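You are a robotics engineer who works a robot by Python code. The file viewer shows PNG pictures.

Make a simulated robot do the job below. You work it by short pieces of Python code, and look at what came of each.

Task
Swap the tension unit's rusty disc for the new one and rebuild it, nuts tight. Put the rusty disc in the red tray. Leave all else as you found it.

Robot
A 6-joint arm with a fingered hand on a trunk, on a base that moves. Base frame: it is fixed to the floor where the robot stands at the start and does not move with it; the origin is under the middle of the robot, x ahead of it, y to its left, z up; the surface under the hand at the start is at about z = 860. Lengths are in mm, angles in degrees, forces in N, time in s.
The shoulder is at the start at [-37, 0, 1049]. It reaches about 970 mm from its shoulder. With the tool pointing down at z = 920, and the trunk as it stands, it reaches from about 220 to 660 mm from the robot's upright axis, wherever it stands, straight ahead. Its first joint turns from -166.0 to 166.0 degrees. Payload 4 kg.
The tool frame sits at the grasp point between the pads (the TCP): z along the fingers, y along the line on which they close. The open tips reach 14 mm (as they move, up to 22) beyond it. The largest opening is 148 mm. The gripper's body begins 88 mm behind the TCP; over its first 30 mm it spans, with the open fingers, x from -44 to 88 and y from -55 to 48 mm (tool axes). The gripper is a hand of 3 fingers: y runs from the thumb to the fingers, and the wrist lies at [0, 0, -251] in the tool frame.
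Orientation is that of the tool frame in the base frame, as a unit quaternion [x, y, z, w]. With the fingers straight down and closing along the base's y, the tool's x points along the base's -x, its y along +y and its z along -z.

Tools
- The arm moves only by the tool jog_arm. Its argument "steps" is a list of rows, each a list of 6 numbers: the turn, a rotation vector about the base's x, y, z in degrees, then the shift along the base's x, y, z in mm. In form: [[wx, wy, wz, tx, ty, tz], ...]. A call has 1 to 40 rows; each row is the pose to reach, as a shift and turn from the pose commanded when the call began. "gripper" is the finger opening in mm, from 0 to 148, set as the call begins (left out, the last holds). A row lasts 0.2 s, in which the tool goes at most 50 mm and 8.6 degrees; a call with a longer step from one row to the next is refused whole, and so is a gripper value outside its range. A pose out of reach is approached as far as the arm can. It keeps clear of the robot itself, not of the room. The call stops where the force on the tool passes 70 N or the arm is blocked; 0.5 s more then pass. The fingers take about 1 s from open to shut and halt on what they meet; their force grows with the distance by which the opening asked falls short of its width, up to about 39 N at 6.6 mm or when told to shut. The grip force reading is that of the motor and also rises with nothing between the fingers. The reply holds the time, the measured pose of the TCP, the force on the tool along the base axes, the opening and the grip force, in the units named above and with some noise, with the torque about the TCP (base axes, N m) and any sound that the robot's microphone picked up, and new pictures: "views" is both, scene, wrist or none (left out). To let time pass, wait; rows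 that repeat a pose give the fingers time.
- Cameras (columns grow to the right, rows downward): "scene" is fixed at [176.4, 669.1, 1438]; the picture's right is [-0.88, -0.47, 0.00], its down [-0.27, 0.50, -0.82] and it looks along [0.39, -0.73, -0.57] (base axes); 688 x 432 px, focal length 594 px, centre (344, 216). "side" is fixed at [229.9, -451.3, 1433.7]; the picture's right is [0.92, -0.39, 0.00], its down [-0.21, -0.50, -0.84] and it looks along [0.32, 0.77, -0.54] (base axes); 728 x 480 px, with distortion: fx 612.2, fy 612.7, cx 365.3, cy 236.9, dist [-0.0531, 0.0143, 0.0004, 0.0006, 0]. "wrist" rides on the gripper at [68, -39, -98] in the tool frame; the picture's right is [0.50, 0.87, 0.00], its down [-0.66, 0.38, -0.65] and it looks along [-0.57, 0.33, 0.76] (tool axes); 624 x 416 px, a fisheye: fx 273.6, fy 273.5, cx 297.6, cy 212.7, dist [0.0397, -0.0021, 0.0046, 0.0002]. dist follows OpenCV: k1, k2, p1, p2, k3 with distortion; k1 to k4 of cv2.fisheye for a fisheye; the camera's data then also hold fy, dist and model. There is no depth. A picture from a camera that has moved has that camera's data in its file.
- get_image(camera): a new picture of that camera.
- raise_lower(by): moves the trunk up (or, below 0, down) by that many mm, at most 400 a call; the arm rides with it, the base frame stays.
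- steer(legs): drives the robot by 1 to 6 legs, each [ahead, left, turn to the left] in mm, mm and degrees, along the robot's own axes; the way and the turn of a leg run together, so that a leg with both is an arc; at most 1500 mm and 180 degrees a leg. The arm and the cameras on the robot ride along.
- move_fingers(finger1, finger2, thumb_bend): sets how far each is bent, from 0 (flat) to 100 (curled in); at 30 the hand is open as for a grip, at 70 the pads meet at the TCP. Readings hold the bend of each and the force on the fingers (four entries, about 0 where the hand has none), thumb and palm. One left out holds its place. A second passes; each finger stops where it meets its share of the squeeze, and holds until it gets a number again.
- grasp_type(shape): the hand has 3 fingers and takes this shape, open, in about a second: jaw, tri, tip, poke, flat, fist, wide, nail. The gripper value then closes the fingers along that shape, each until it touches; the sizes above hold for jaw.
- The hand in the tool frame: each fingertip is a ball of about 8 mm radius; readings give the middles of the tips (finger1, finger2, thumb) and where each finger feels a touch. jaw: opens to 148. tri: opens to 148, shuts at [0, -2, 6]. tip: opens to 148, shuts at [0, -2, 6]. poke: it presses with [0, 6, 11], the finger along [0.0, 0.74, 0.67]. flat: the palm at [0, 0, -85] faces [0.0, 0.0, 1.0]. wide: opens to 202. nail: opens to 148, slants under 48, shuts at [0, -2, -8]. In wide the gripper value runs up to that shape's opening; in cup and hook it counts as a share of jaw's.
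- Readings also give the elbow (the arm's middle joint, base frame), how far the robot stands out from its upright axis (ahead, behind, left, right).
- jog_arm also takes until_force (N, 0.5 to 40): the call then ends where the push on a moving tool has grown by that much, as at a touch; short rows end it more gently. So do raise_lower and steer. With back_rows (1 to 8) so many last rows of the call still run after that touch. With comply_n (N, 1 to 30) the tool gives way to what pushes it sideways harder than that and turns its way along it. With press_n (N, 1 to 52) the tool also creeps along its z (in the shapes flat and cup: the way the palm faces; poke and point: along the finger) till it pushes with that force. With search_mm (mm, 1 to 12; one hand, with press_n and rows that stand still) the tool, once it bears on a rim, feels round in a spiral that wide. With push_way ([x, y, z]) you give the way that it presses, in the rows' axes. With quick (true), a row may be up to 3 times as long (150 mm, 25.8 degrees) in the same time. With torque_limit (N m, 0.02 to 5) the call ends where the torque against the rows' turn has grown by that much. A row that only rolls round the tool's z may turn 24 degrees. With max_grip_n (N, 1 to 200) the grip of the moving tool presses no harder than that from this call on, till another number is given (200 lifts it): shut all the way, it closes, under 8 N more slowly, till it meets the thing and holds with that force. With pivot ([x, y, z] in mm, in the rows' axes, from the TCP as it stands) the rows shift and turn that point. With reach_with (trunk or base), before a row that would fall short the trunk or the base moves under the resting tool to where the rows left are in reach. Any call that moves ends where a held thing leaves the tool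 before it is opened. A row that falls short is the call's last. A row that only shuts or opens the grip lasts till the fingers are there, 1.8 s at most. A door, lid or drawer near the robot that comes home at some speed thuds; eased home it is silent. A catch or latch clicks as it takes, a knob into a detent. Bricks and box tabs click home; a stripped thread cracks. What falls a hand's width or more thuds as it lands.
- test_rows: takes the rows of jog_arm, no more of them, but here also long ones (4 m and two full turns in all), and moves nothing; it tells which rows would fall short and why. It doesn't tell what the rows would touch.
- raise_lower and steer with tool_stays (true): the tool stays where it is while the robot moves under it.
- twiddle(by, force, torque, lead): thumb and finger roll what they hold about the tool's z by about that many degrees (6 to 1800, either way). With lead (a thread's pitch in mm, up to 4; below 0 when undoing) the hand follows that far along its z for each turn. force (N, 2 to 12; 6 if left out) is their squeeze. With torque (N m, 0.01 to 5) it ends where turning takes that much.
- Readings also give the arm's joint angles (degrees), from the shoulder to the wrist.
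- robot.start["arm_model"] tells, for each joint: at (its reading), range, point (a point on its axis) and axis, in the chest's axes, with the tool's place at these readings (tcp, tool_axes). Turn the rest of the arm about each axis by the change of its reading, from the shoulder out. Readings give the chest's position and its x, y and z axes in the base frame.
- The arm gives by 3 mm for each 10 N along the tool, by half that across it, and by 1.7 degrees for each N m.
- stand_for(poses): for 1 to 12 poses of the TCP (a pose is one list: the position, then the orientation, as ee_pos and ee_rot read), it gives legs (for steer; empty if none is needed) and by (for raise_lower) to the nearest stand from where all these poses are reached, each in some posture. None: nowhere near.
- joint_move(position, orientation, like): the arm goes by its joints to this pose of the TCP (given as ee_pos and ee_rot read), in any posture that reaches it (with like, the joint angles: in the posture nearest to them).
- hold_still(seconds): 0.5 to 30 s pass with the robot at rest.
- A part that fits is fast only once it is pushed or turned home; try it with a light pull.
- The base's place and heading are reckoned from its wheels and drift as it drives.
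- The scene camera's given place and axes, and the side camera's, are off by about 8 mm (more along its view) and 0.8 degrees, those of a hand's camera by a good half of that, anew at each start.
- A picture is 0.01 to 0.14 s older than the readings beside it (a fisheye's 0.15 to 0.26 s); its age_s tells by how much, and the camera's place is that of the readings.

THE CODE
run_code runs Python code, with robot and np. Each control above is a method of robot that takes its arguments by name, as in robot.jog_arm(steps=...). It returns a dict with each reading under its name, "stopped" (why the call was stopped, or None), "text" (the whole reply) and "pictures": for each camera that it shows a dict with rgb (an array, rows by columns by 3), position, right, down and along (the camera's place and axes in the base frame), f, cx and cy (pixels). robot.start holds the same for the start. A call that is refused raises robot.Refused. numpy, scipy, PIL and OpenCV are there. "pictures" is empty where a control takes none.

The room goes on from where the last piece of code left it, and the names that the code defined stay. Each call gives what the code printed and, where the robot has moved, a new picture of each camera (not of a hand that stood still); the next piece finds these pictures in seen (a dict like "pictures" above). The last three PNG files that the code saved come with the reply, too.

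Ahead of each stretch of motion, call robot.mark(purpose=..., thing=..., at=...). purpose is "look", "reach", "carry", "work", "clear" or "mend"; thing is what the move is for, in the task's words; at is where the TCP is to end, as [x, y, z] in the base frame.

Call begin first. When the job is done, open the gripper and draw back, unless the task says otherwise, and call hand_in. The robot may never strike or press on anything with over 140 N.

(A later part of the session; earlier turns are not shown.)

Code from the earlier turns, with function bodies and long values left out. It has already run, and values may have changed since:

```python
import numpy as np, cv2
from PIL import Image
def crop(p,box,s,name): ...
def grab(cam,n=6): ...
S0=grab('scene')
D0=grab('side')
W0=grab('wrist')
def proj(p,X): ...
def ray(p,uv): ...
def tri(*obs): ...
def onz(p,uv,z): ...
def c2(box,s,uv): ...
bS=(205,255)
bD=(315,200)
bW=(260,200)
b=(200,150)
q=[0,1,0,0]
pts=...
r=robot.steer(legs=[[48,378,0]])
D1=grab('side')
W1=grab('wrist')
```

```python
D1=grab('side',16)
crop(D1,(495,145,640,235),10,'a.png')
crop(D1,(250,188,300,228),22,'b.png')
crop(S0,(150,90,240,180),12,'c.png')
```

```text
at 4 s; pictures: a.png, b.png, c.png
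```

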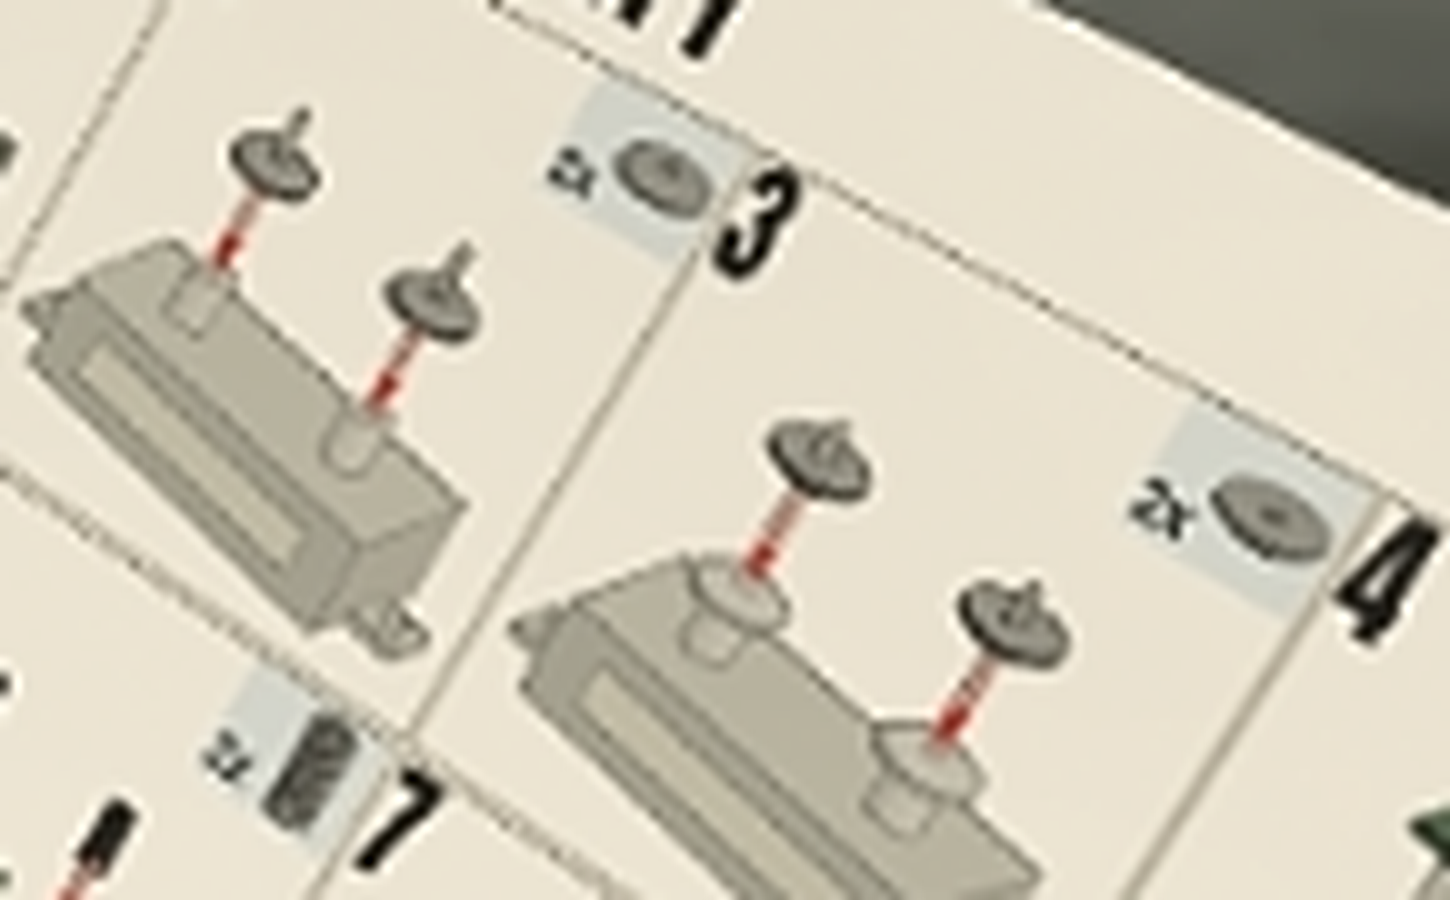

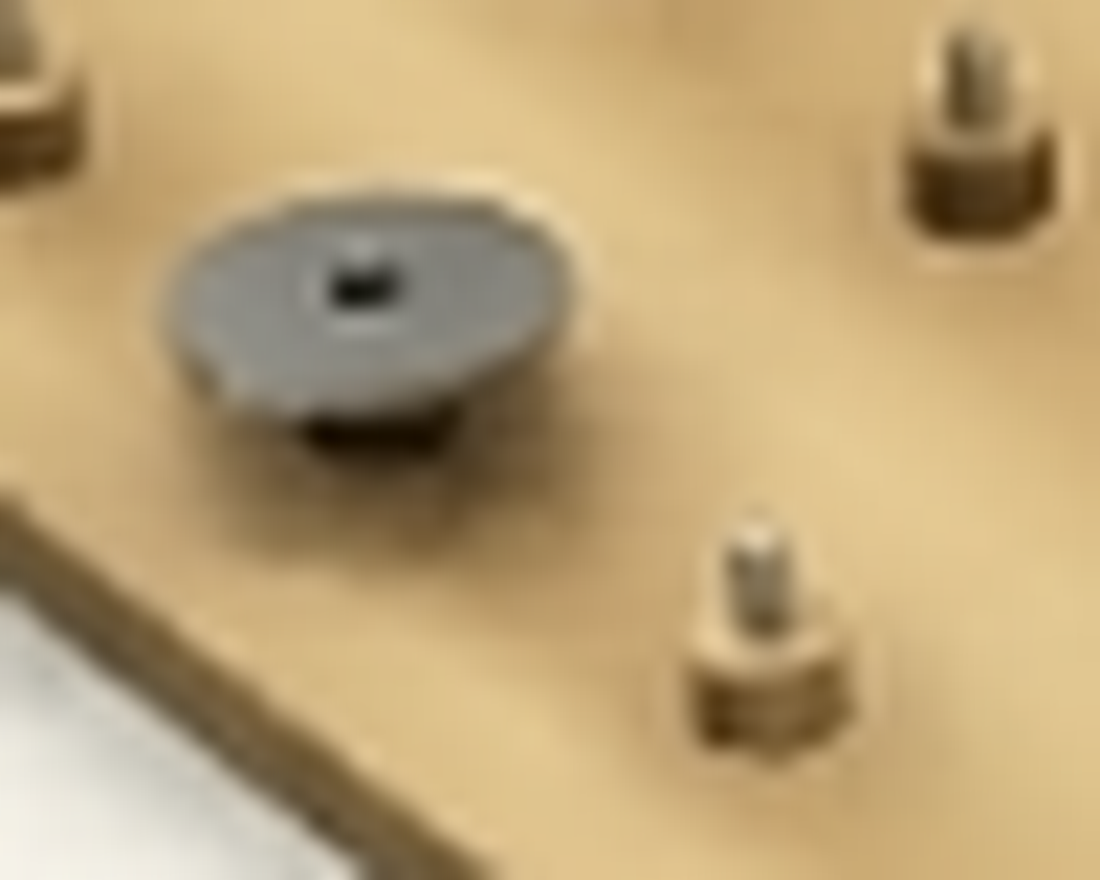

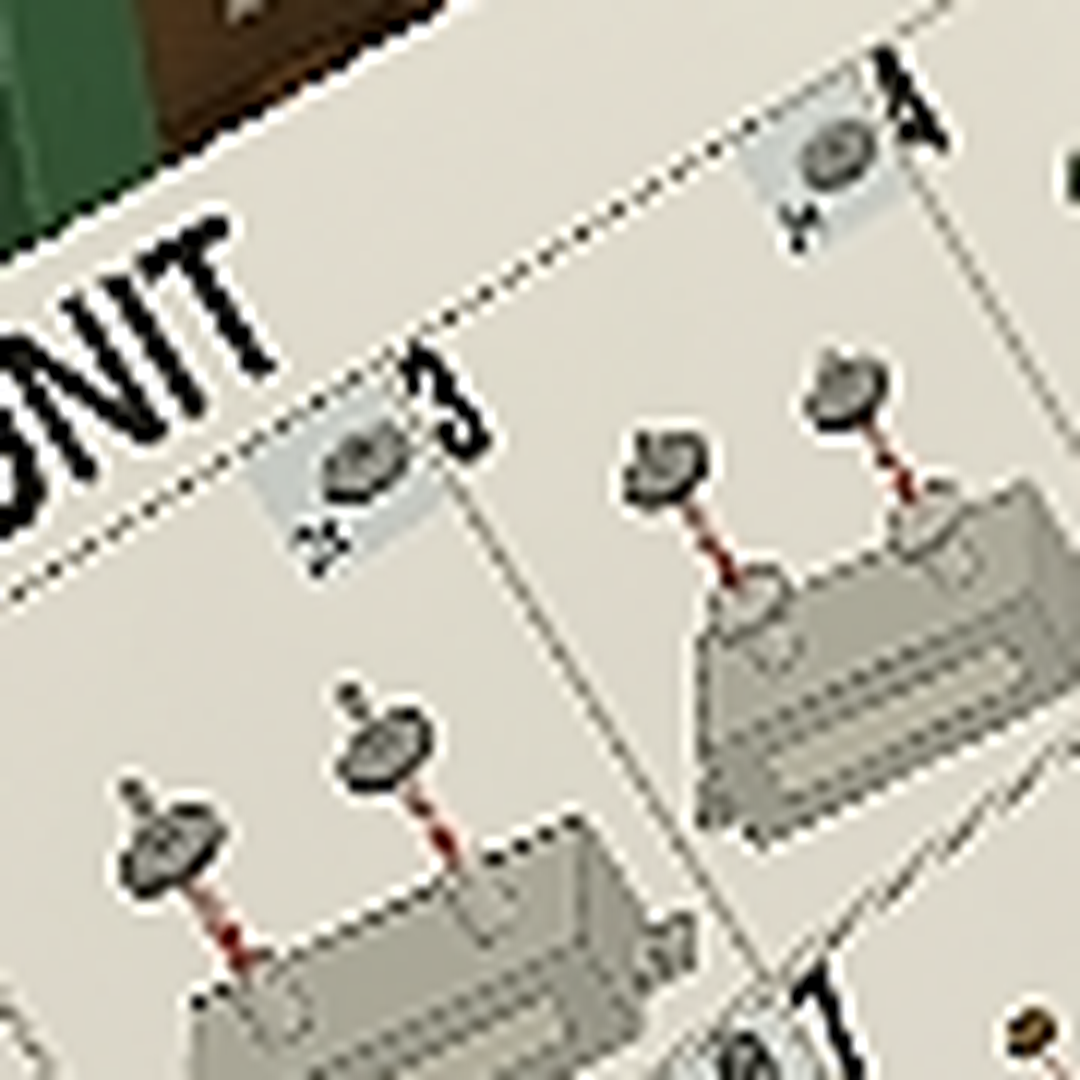

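```python
r=robot.get_image(camera='wrist');print(r['text']);print(r.keys())
A=[]
for i in range(10):
    r=robot.get_image(camera='wrist');p=r['pictures']['wrist']
    A.append(np.r_[p['position'],p['along'],p['right']])
print(np.round(A,4))
W1=grab('wrist',12)
crop(W1,(180,110,460,280),5.5,'a.png')
crop(W1,(0,70,180,210),7,'b.png')
```

```text
taken
dict_keys(['stopped', 'text', 'taken', 'pictures'])
[[ 3.1830e+02  4.0250e+02  1.1312e+03  5.6560e-01  3.2780e-01 -7.5670e-01
  -5.0070e-01  8.6560e-01  7.0000e-04]
 [ 3.1830e+02  4.0250e+02  1.1312e+03  5.6560e-01  3.2780e-01 -7.5670e-01
  -5.0070e-01  8.6560e-01  7.0000e-04]
 [ 3.1830e+02  4.0250e+02  1.1312e+03  5.6560e-01  3.2780e-01 -7.5670e-01
  -5.0070e-01  8.6560e-01  7.0000e-04]
 [ 3.1830e+02  4.0250e+02  1.1312e+03  5.6560e-01  3.2780e-01 -7.5670e-01
  -5.0070e-01  8.6560e-01  7.0000e-04]
 [ 3.1830e+02  4.0250e+02  1.1312e+03  5.6560e-01  3.2780e-01 -7.5670e-01
  -5.0070e-01  8.6560e-01  7.0000e-04]
 [ 3.1830e+02  4.0250e+02  1.1312e+03  5.6560e-01  3.2780e-01 -7.5670e-01
  -5.0070e-01  8.6560e-01  7.0000e-04]
 [ 3.1830e+02  4.0250e+02  1.1312e+03  5.6560e-01  3.2780e-01 -7.5670e-01
  -5.0070e-01  8.6560e-01  7.0000e-04]
 [ 3.1830e+02  4.0250e+02  1.1312e+03  5.6560e-01  3.2780e-01 -7.5670e-01
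  -5.0070e-01  8.6560e-01  7.0000e-04]
 [ 3.1830e+02  4.0250e+02  1.1312e+03  5.6560e-01  3.2780e-01 -7.5670e-01
  -5.0070e-01  8.6560e-01  7.0000e-04]
 [ 3.1830e+02  4.0250e+02  1.1312e+03  5.6560e-01  3.2780e-01 -7.5670e-01
  -5.0070e-01  8.6560e-01  7.0000e-04]]
at 4 s; pictures: a.png, b.png
```

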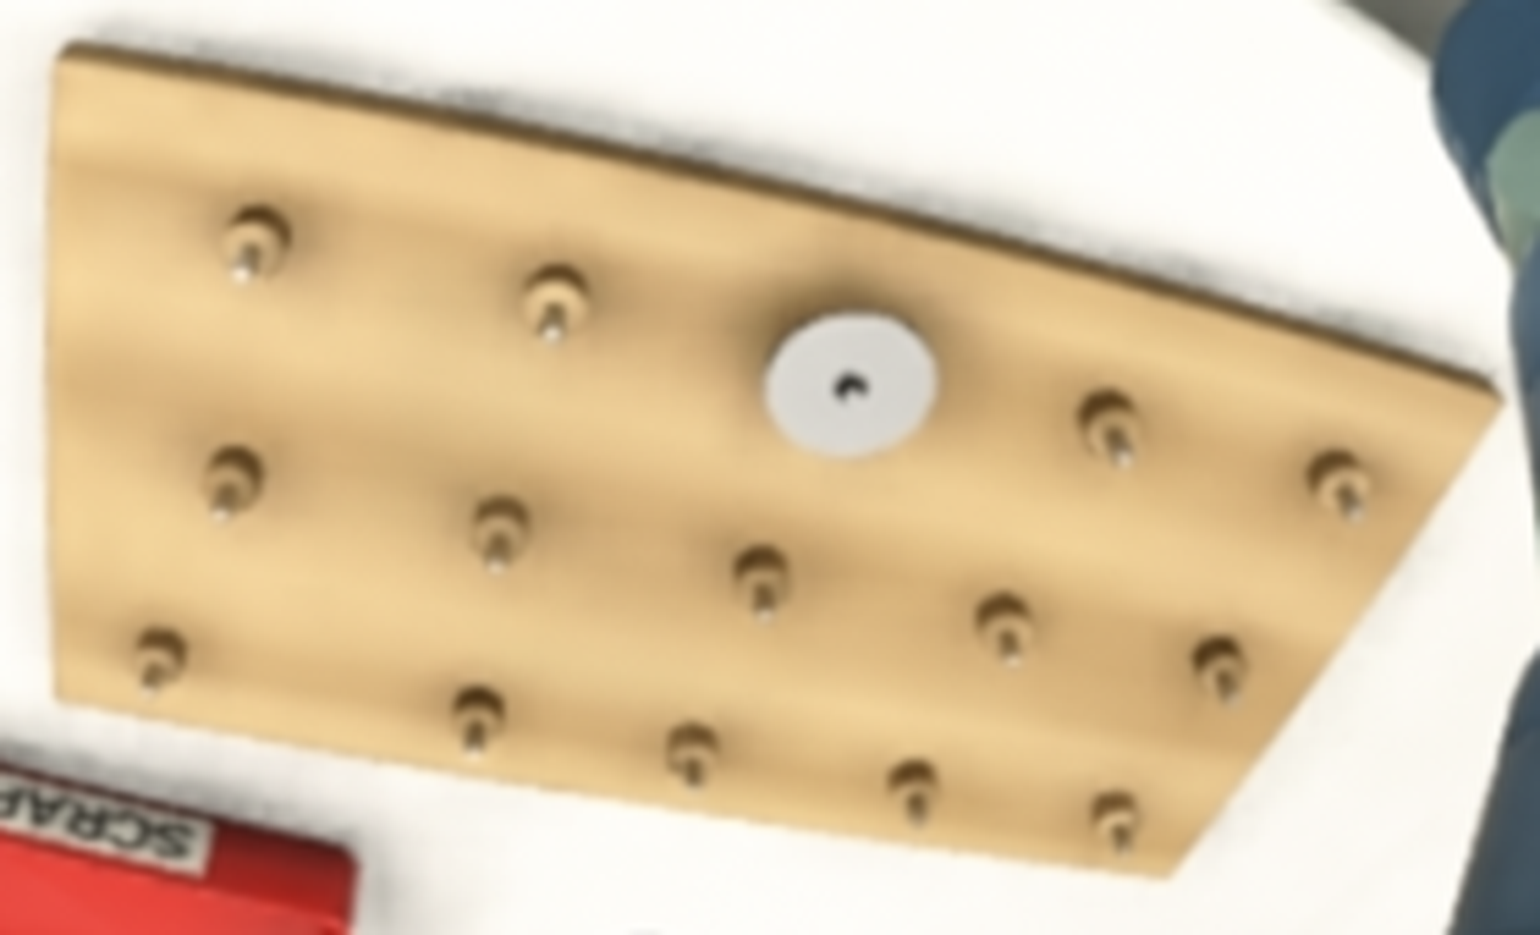

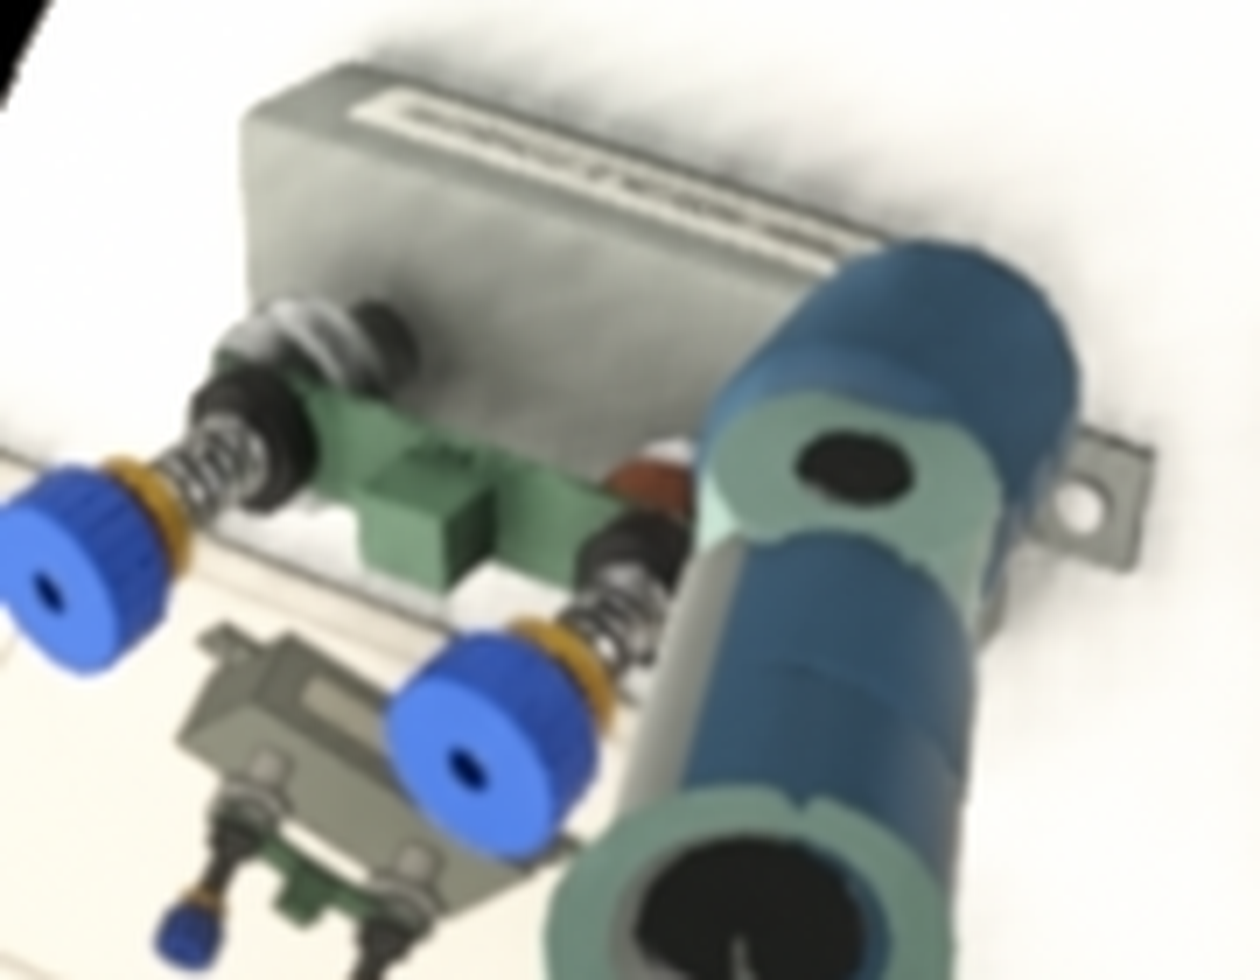

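```python
from scipy.optimize import least_squares
from scipy.spatial.transform import Rotation as Rot
PICS={'S':S0,'D':D1,'W0':W0,'W1':W1}
OBS=[]
def add(pic,box,s,d,sig=0.5):
    for k,uv in d.items(): OBS.append((pic,k,np.array(c2(box,s,uv)),sig))
add('S',bS,7,dict(nutL=(308,419),nutR=(537,143),scrL=(224,1030)))
add('D',bD,8,dict(nutL=(287,149),nutR=(492,363),scrR=(614,982)))
add('W0',bW,4.5,dict(nutL=(495,545),nutR=(262,497),scrR=(113,172),b0=(697,268)))
add('W1',(0,70),7,dict(nutL=(467,769),nutR=(48,594),scrL=(1080,505)))
add('W1',(180,110),5.5,dict(p00=(241,272),p01=(551,334),disc=(850,387),p03=(1123,458),p04=(1356,511),p10=(219,514),p11=(496,566),p12=(764,614),p13=(1012,659),p14=(1232,697),p20=(149,689),p21=(474,749),p22=(694,787),p23=(919,822),p24=(1126,848),b0=(57,56),b1=(1503,403),b2=(1170,880),b3=(55,698)))
add('D',(205,150),6,dict(p00=(592,462),p01=(476,378),disc=(370,305),p03=(270,230),p04=(177,163),p10=(765,390),p11=(646,313),p12=(535,240),p13=(433,176),p14=(338,112),p20=(958,350),p21=(795,247),p22=(692,186),p23=(588,120),p24=(489,60),b0=(603,621),b1=(57,196),b2=(508,45),b3=(1097,406)))
add('S',(0,320),5,dict(p20=(585,524),b3=(549,451)))
KNOWN={}   # name:(xyz,sig)
def cam_adj(p,c,extra=None):
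    R=np.c_[p['right'],p['down'],p['along']]
    u,_,vt=np.linalg.svd(R);R=u@vt
    q=dict(p);q['position']=p['position']+R@c[:3]
    R=R@Rot.from_rotvec(np.radians(c[3:6])).as_matrix()
    if extra is not None:
        Re=Rot.from_rotvec(np.radians(extra[3:6])).as_matrix();R=Re@R;q['position']=q['position']+extra[:3]
    q['right'],q['down'],q['along']=R.T
    return q
def BA(verbose=True):
    global CAL,F,ADJ
    names=sorted({o[1] for o in OBS});wp=[k for k in PICS if k[0]=='W']
    X0=[]
    for n in names:
        ob=[(PICS[o[0]],o[2]) for o in OBS if o[1]==n]
        X0.append(KNOWN[n][0] if n in KNOWN and not np.isnan(KNOWN[n][0]).any() else (tri(*ob)[0] if len(ob)>1 else onz(ob[0][0],ob[0][1],885)))
    x0=np.r_[np.zeros(18+6*len(wp)),np.ravel(X0)]
    def un(x):
        cal=dict(W=x[:6],D=x[6:12],S=x[12:18]);ex={k:x[18+6*i:24+6*i] for i,k in enumerate(wp)}
        f=dict(zip(names,x[18+6*len(wp):].reshape(-1,3)))
        adj={k:cam_adj(p,cal[k[0]],ex.get(k)) for k,p in PICS.items()}
        return cal,ex,f,adj
    def res(x):
        cal,ex,f,adj=un(x);r=[]
        for k in PICS:
            ob=[o for o in OBS if o[0]==k]
            if ob: r.append(((proj(adj[k],[f[o[1]] for o in ob])-np.array([o[2] for o in ob]))/np.array([o[3] for o in ob])[:,None]).ravel())
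        r.append(cal['W']/[3,3,3,.3,.3,.3]);r.append(cal['D']/[7,7,10,.6,.6,.6]);r.append(cal['S']/[7,7,10,.6,.6,.6])
        for k in wp: r.append(ex[k]/([6,6,.7,.07,.07,.4] if k=='W0' else [.5,.5,.5,.06,.06,.06]))
        for grp in (['p%d%d'%(i,j) for i in range(3) for j in range(5)],['b0','b1','b2','b3'],['scrL','scrR'],['nutL','nutR']):
            z=np.array([f[n][2] for n in grp if n in f]);r.append((z-z.mean())/.2)
        for n,(v,s) in KNOWN.items():
            if n in f: r.append(np.nan_to_num((f[n]-v)/s))
        return np.concatenate(r)
    s=least_squares(res,x0,loss='soft_l1',f_scale=2)
    CAL,ex,F,ADJ=un(s.x)
    if verbose:
        print('cost',s.cost,len(s.fun))
        for k in CAL: print(k,CAL[k].round(2))
        for k in ex: print(k,ex[k].round(2))
        for n in names: print(n,F[n].round(1),[(o[0],round(float(np.linalg.norm(proj(ADJ[o[0]],F[n])[0]-o[2])),1)) for o in OBS if o[1]==n])
BA()
```

```text
cost 11.84758303878519 158
W [-0.58 -0.54  1.27  0.04  0.22  0.06]
D [-0.4   0.4   3.02  0.2   0.08  0.3 ]
S [  2.92  -6.02 -17.09   0.71  -0.07   0.2 ]
W0 [-2.36  4.55  0.18  0.03  0.   -0.05]
W1 [ 0.03 -0.04 -0.13 -0.02  0.    0.  ]
b0 [460.6 354.7 865.8] [('W0', 0.9), ('W1', 0.3), ('D', 0.4)]
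b1 [372.  665.  865.8] [('W1', 0.1), ('D', 0.3)]
b2 [544.3 715.9 865.8] [('W1', 0.2), ('D', 0.4)]
b3 [632.5 404.8 865.8] [('W1', 0.2), ('D', 0.3), ('S', 0.1)]
disc [441.5 520.4 883.8] [('W1', 0.1), ('D', 0.2)]
nutL [511.1 275.1 964.9] [('S', 0.2), ('D', 0.1), ('W0', 0.3), ('W1', 0.2)]
nutR [517.1 195.5 964.9] [('S', 0.2), ('D', 0.3), ('W0', 0.1), ('W1', 0.1)]
p00 [475.8 405.4 884.7] [('W1', 0.2), ('D', 0.3)]
p01 [459.4 463.5 884.7] [('W1', 0.3), ('D', 0.5)]
p03 [425.7 579.7 884.6] [('W1', 0.1), ('D', 0.3)]
p04 [408.3 637.5 884.6] [('W1', 0.1), ('D', 0.2)]
p10 [534.1 422.3 884.7] [('W1', 0.2), ('D', 0.5)]
p11 [517.3 480.5 884.7] [('W1', 0.1), ('D', 0.2)]
p12 [500.3 538.2 884.7] [('W1', 0.1), ('D', 0.2)]
p13 [483.4 596.  884.6] [('W1', 0.2), ('D', 0.5)]
p14 [466.4 653.9 884.6] [('W1', 0.2), ('D', 0.5)]
p20 [595.2 424.4 884.6] [('W1', 0.5), ('D', 0.4), ('S', 0.1)]
p21 [573.  501.8 884.6] [('W1', 0.1), ('D', 0.2)]
p22 [557.8 554.9 884.6] [('W1', 0.1), ('D', 0.3)]
p23 [541.5 612.9 884.6] [('W1', 0.0), ('D', 0.1)]
p24 [524.  670.9 884.6] [('W1', 0.2), ('D', 0.3)]
scrL [508.3 321.3 860.5] [('S', 0.1), ('W1', 0.1)]
scrR [521.2 149.  860.5] [('D', 0.2), ('W0', 0.2)]
at 4 s; pictures: none, as the robot has not moved
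```

```python
from PIL import ImageDraw
def overlay(p,box,s,rings=(),pts=(),name='a.png',ret=False):
    im=Image.fromarray(p['rgb']).crop(box);im=im.resize((int(im.width*s),int(im.height*s)),Image.BICUBIC)
    d=ImageDraw.Draw(im);t=np.linspace(0,2*np.pi,49)
    f=lambda uv:(uv-np.array(box[:2])+0.5)*s-0.5
    for g in rings:
        c,z,r=g[:3];col=g[3] if len(g)>3 else 'magenta'
        uv=f(proj(p,np.c_[c[0]+r*np.cos(t),c[1]+r*np.sin(t),z+0*t]))
        d.line([tuple(x) for x in uv],fill=col,width=1)
    for X in pts:
        u,v=f(proj(p,X))[0];d.line([u-7,v,u+7,v],fill='red');d.line([u,v-7,u,v+7],fill='red')
    if ret: return im
    im.save(name)
def side_by(ims,name):
    W=sum(i.width for i in ims);H=max(i.height for i in ims);o=Image.new('RGB',(W,H));x=0
    for i in ims:o.paste(i,(x,0));x+=i.width
    o.save(name)
L=F['nutL'];R_=F['nutR']
st=[(965,14.5,'yellow'),(951,14.5,'yellow'),(946,10.5,'cyan'),(941,10.5,'cyan'),(918,11.5,'magenta'),(908,11.5,'magenta'),(904,17,'lime'),(893,17,'red'),(880,8,'white')]
rings=[(c,z,r,col) for c in (L,R_) for z,r,col in st]
overlay(ADJ['S'],(228,262,305,372),11,rings,name='a.png')
overlay(ADJ['D'],(332,208,398,300),13,rings,name='b.png')
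overlay(ADJ['W1'],(0,95,105,200),11,rings,name='c.png')
```

```text
at 4 s; pictures: a.png, b.png, c.png
```

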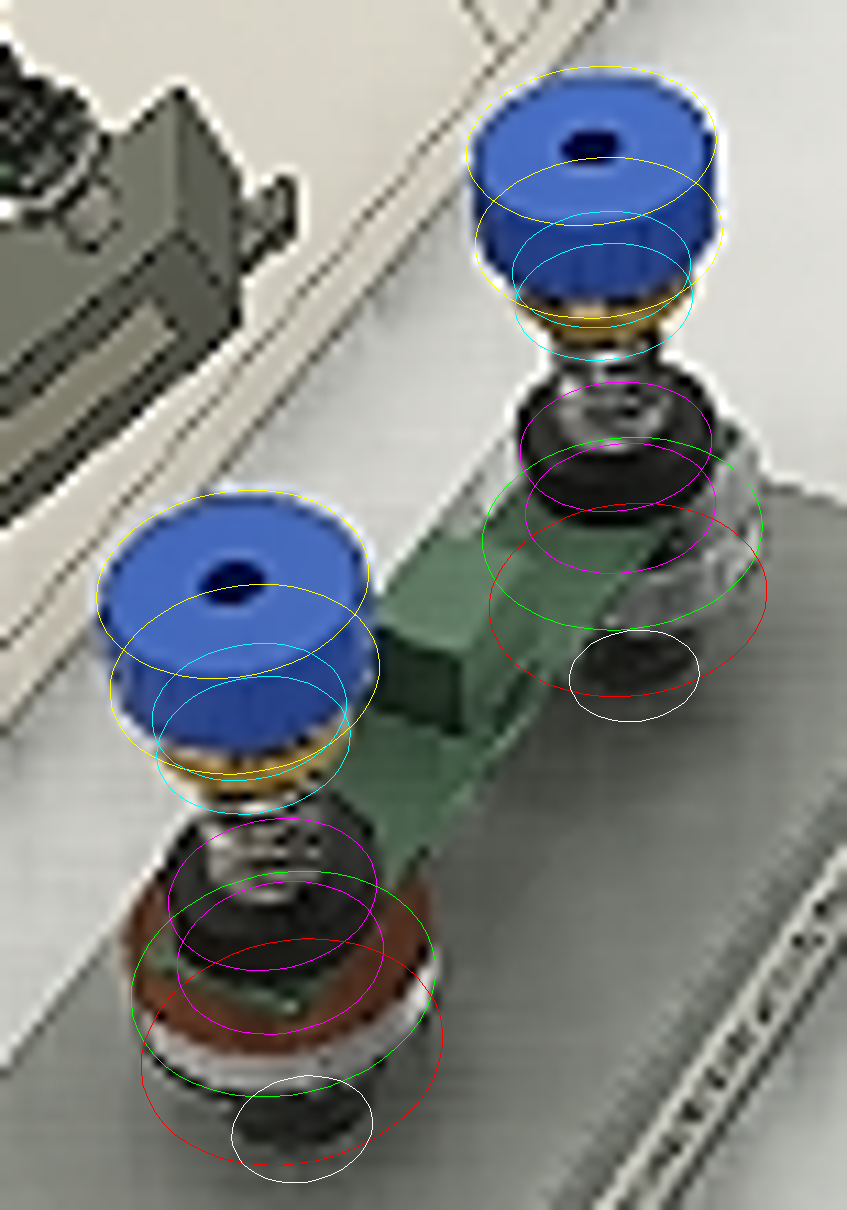

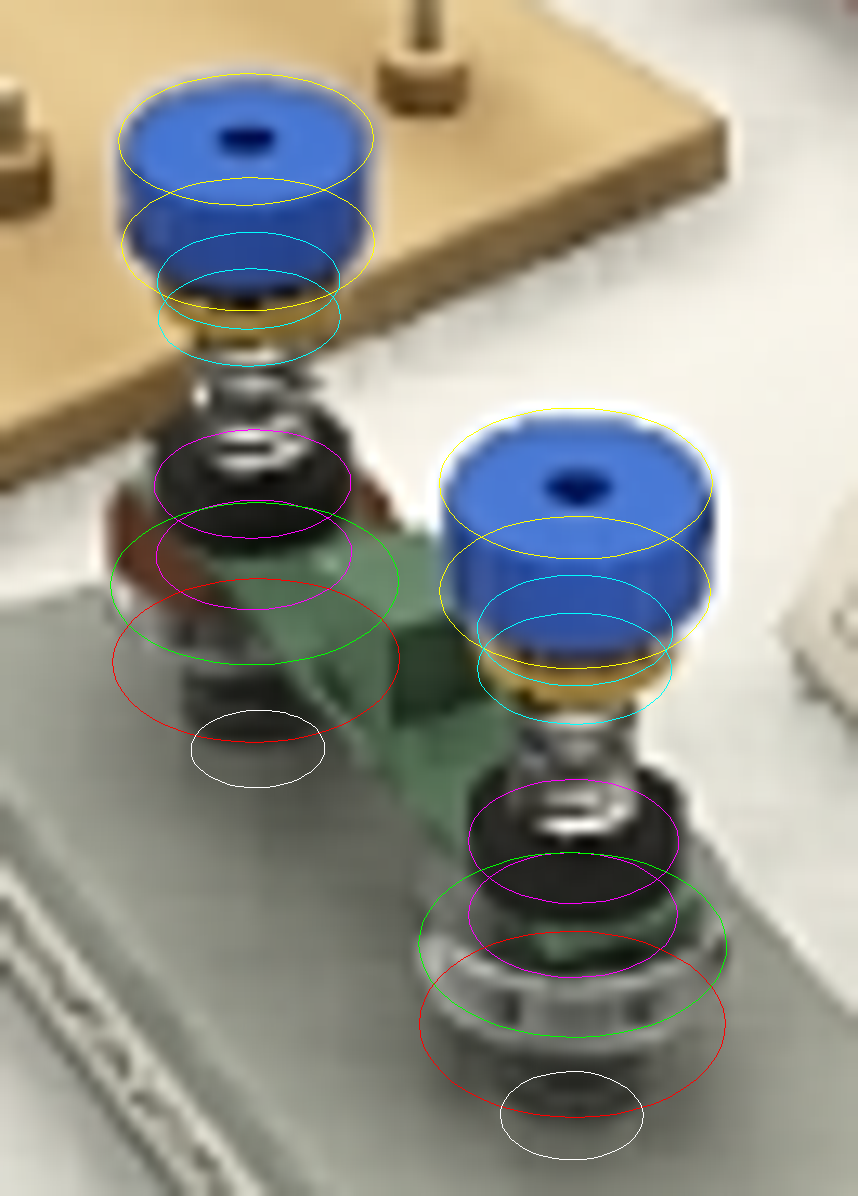

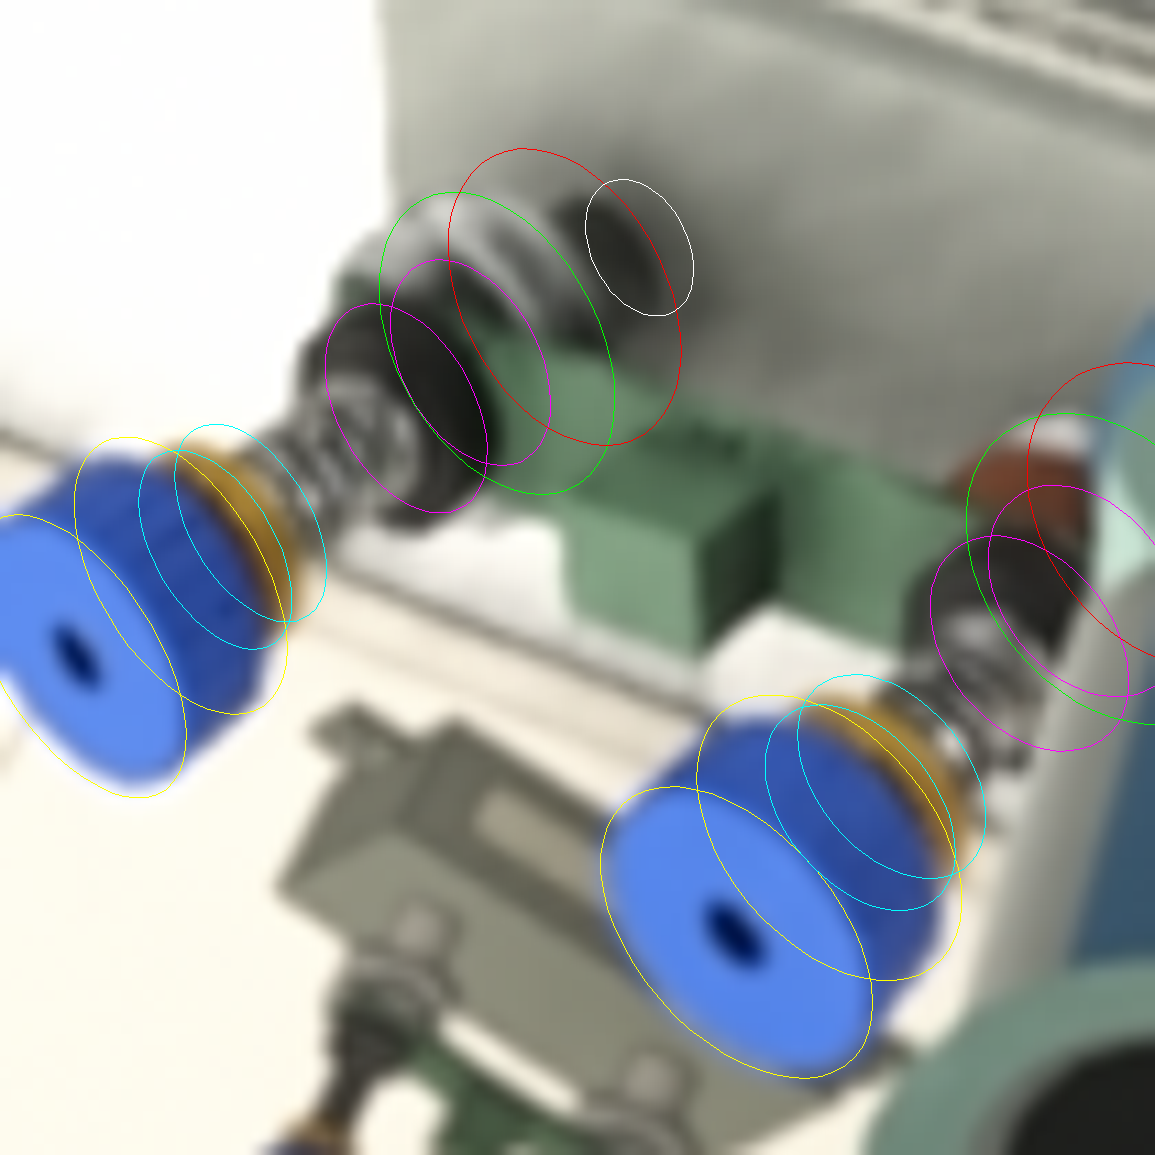

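```python
LOG=[]
def Ryaw(y): return Rot.from_euler('z',y,degrees=True)*Rot.from_quat([0,1,0,0])
def rec(r,show=True):
    global last
    last=r;LOG.append({k:v for k,v in r.items() if k not in('pictures',)})
    if show:
        e=(Rot.from_quat(r['ee_rot'])*Rot.from_quat([0,1,0,0]).inv()).as_euler('zyx',degrees=True).round(1)
        extra=[l for l in r['text'].split('\n') if l.split(':')[0] not in ('time','ee_pos','ee_rot','ft_force','torque','gripper_width','grasp_force','shape','bend','finger forces','fingertips','joint angles','elbow','trunk travel left (down, up)','robot x, y, heading','stands out','chest position','chest axes')]
        print('t',r['time'],'pos',r['ee_pos'],'ypr',e,'F',r['ft_force'],'T',r['torque'],'w',r['gripper_width'],'gf',r['grasp_force'],'\n   tips',np.array(r['fingertips']).tolist(),'ff',r['finger forces'],'stop',r['stopped'],extra)
    return r
CMD=dict(p=np.array([387.0,442.5,1032.6]),R=Ryaw(0.0))
def plan(wps,yaw=None,v=40,rnd=15,vend=None):
    P=[CMD['p']]+[np.array(w,float) for w in wps]
    pts=[P[0]]
    for i in range(1,len(P)-1):
        a,b,c=P[i-1],P[i],P[i+1];k=min(rnd,np.linalg.norm(b-a)*.45,np.linalg.norm(c-b)*.45)
        if k<1e-6: continue
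        s=b+(a-b)/np.linalg.norm(a-b)*k;e=b+(c-b)/np.linalg.norm(c-b)*k
        for t in np.linspace(0,1,7): pts.append((1-t)**2*s+2*t*(1-t)*b+t*t*e)
    pts.append(P[-1]);pts=np.array(pts)
    s=np.r_[0,np.cumsum(np.linalg.norm(np.diff(pts,axis=0),axis=1))]
    rv=np.zeros(3) if yaw is None else np.degrees((Ryaw(yaw)*CMD['R'].inv()).as_rotvec())
    n=int(max(np.ceil(s[-1]*1.4/v),np.ceil(np.linalg.norm(rv)*1.4/8.3),1))
    t=np.arange(1,n+1)/n;u=0.25*t+0.75*(3*t*t-2*t**3)
    rows=[[*(rv*a),*(np.array([np.interp(a*s[-1],s,pts[:,k]) for k in range(3)])-CMD['p'])] for a in u]
    return [[round(float(x),3) for x in r] for r in rows]
def run(rows,show=True,**kw):
    r=robot.jog_arm(steps=rows,**kw)
    CMD['p']=CMD['p']+np.array(rows[-1][3:]);CMD['R']=Rot.from_rotvec(np.radians(rows[-1][:3]))*CMD['R']
    rec(r,show)
    if r['stopped']: CMD['p']=np.array(r['ee_pos'],float);print('STOPPED',r['stopped'])
    return r
def go(wps,yaw=None,v=40,rnd=15,**kw): return run(plan(wps,yaw,v,rnd),**kw)
robot.mark(purpose="reach",thing="left nut",at=[511,275,995])
rec(robot.grasp_type(shape='tip'))
r=go([(470,340,1025),(511.1,275.1,995)],yaw=-55,gripper=50,rnd=60)
print(r['text'])
W2=grab('wrist');D2=grab('side');S2=grab('scene')
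print(W2['position'])
crop(W2,(150,60,450,360),4,'a.png');crop(D2,(290,120,430,300),6,'b.png');crop(S2,(180,180,340,380),5,'c.png')
```

```text
t 4.8 pos [387.0, 442.2, 1033.3] ypr [ 0.1 -0.  -0.1] F [-0.1, -0.1, -0.3] T [0.01, -0.04, 0.0] w 147.9 gf 0.0 
   tips [[70.9, 40.5, 5.9], [-70.5, 41.5, 5.8], [0.0, -81.9, 6.3]] ff [0.0, 0.0, 0.1, 0.1, 0.0, 0.1] stop None []
t 7.3 pos [511.3, 275.8, 995.2] ypr [-54.9   0.    0.2] F [-0.8, -0.4, 1.0] T [0.0, 0.0, 0.0] w 49.7 gf 0.0 
   tips [[28.5, 16.6, 6.8], [-28.2, 15.7, 6.0], [-0.2, -33.0, 6.6]] ff [0.0, 0.0, 0.0, 0.1, 0.0, 0.0] stop None ["joints allow a turn about the tool's z of: [220.0, -120.0]"]
time: 7.3
ee_pos: [511.3, 275.8, 995.2]
ee_rot: [0.461, 0.888, 0.001, -0.001]
ft_force: [-0.8, -0.4, 1.0]
torque: [0.0, 0.0, 0.0]
gripper_width: 49.7
grasp_force: 0.0
shape: tip
bend: [57.0, 57.0, 56.0]
finger forces: [0.0, 0.0, 0.0, 0.1, 0.0, 0.0]
fingertips: [[28.5, 16.6, 6.8], [-28.2, 15.7, 6.0], [-0.2, -33.0, 6.6]]
joint angles: [13.4, 14.5, 0.0, 93.3, 2.8, 62.3, -49.5]
elbow: [196.1, 353.5, 1371.6]
joints allow a turn about the tool's z of: [220.0, -120.0]
trunk travel left (down, up): [-200.0, 117.0]
robot x, y, heading: [47.3, 382.1, 0.1]
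stands out: [532.0, 309.0, 355.0, 260.0]
chest position: [-21.0, 382.8, 1055.0]
chest axes: [[0.9839, 0.0015, -0.179], [-0.0015, 1.0, 0.0], [0.179, 0.0002, 0.9839]]
[ 438.1  308.8 1093.7]
at 7 s; pictures: scene, wrist, side, a.png, b.png, c.png
```

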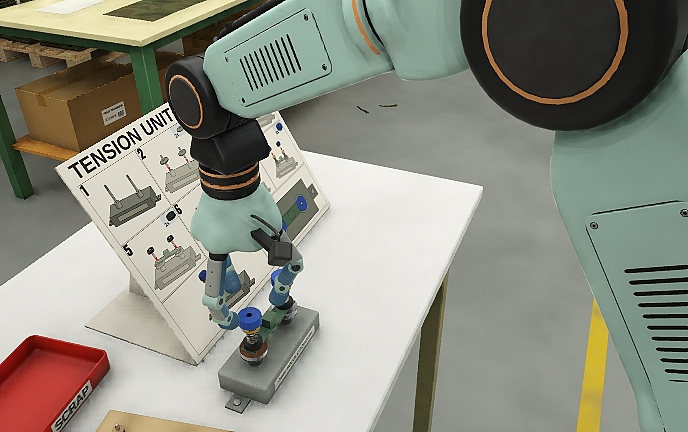

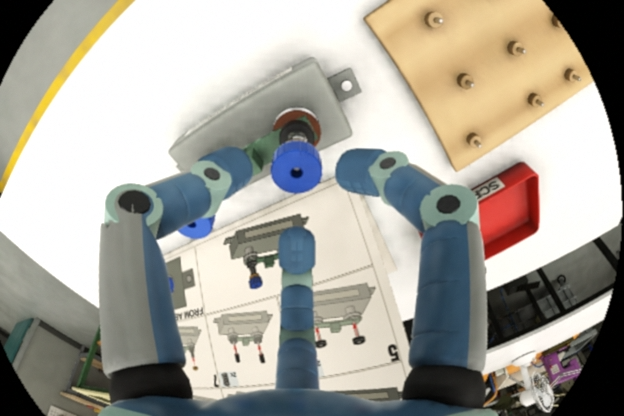

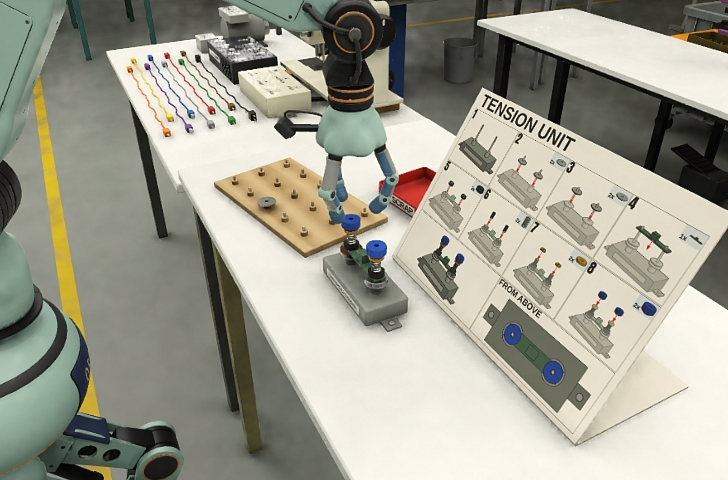

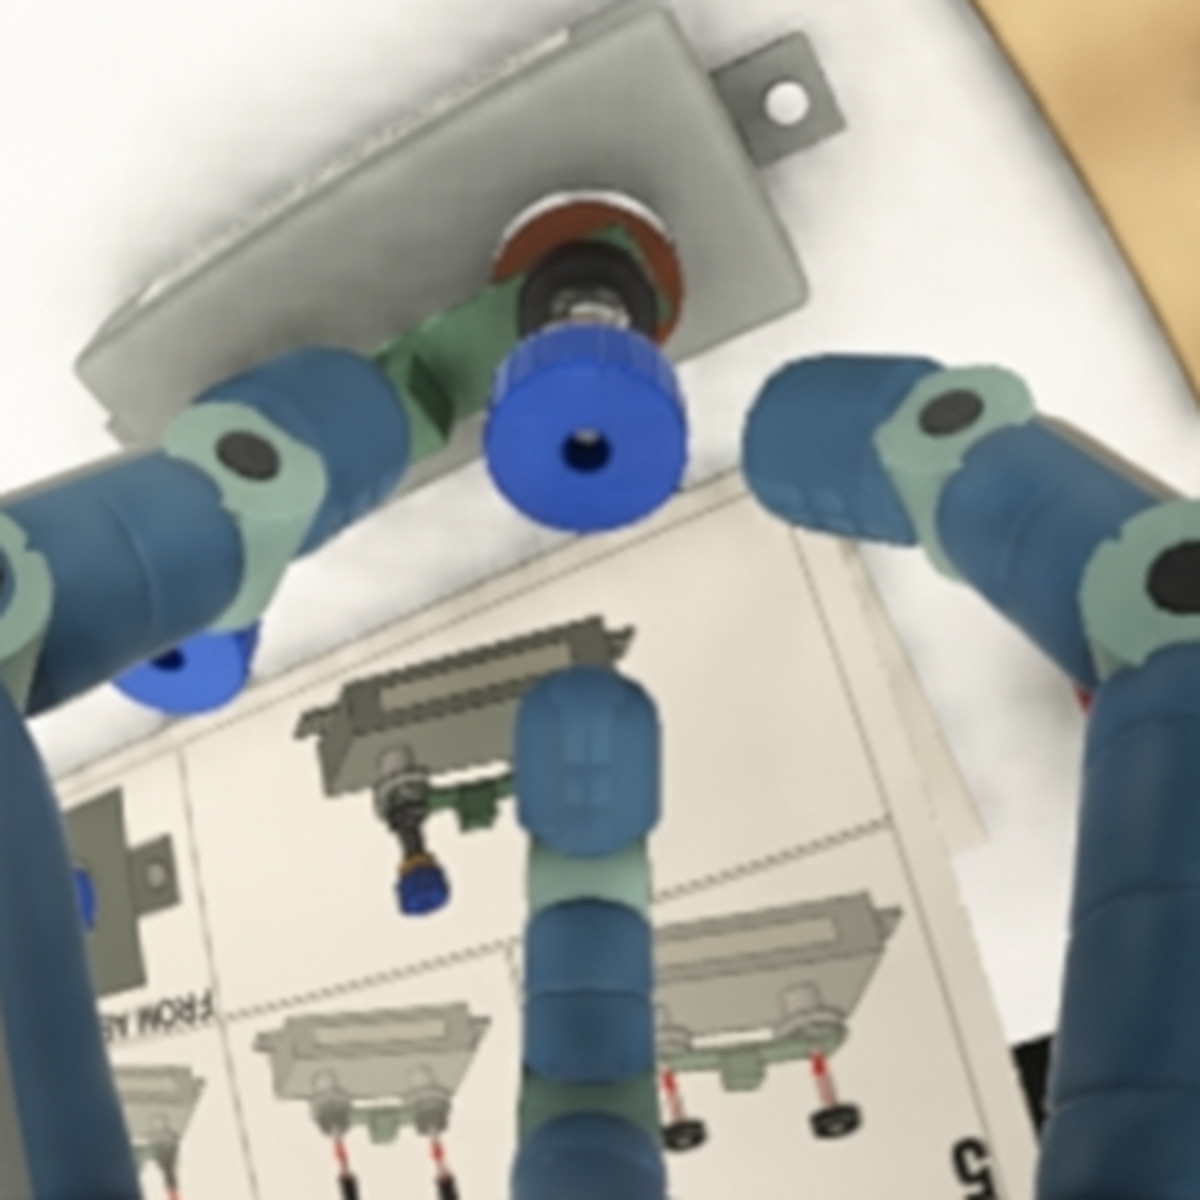

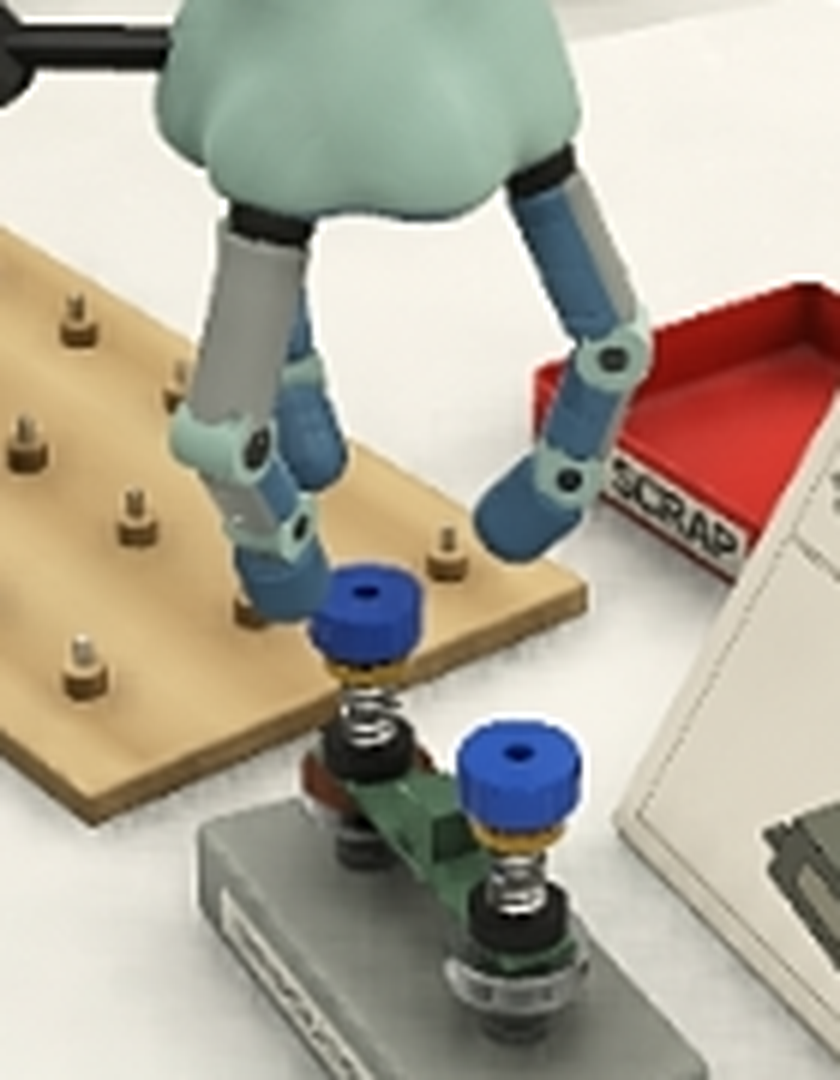

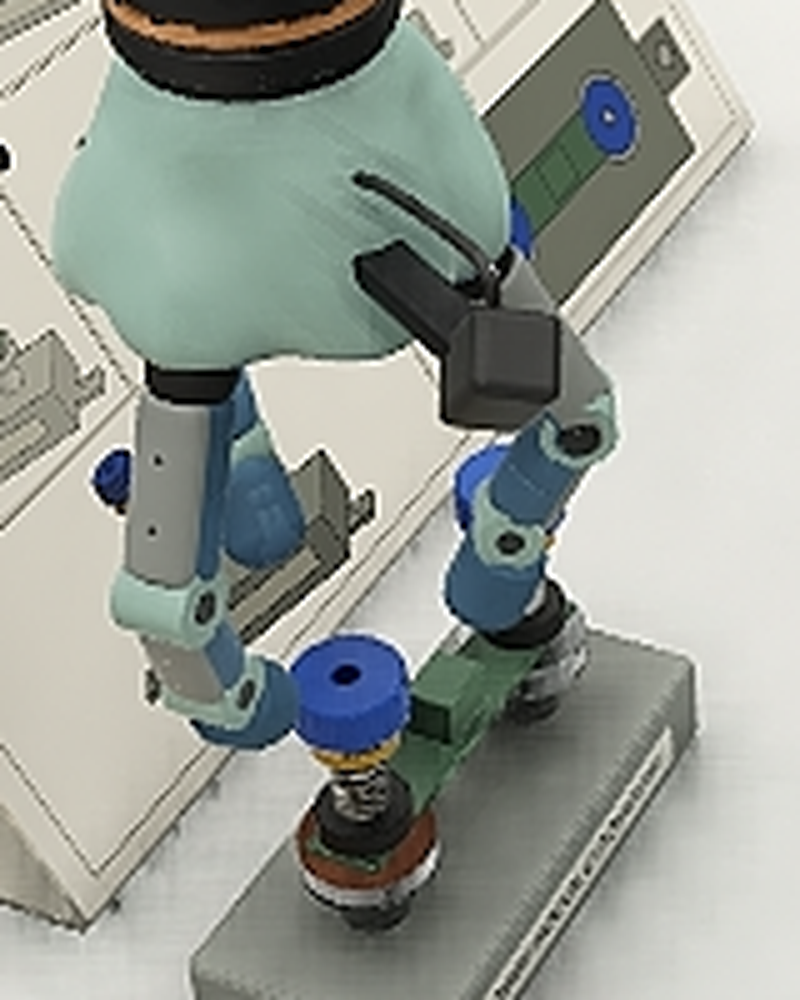

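```python
crop(W2,(350,0,600,180),6,'a.png')
pp=cam_adj(W2,CAL['W'])
for n in ['nutL','scrL','p00','p10','p11','p20','p21','p22','b0','b3']: print(n,((proj(pp,F[n])[0]-[350,0]+.5)*6-.5).round(0),((proj(pp,F[n])[0]-[150,60]+.5)*4-.5).round(0))
```

```text
nutL [-314. 1032.] [591. 448.]
scrL [-27. 516.] [782. 104.]
p00 [535. 122.] [1156. -159.]
p10 [725. 507.] [1283.   98.]
p11 [1036.  305.] [1490.  -37.]
p20 [770. 866.] [1313.  337.]
p21 [1145.  618.] [1563.  172.]
p22 [1365.  467.] [1710.   71.]
b0 [ 87. 114.] [ 858. -164.]
b3 [ 632. 1025.] [1221.  443.]
at 7 s; pictures: a.png
```

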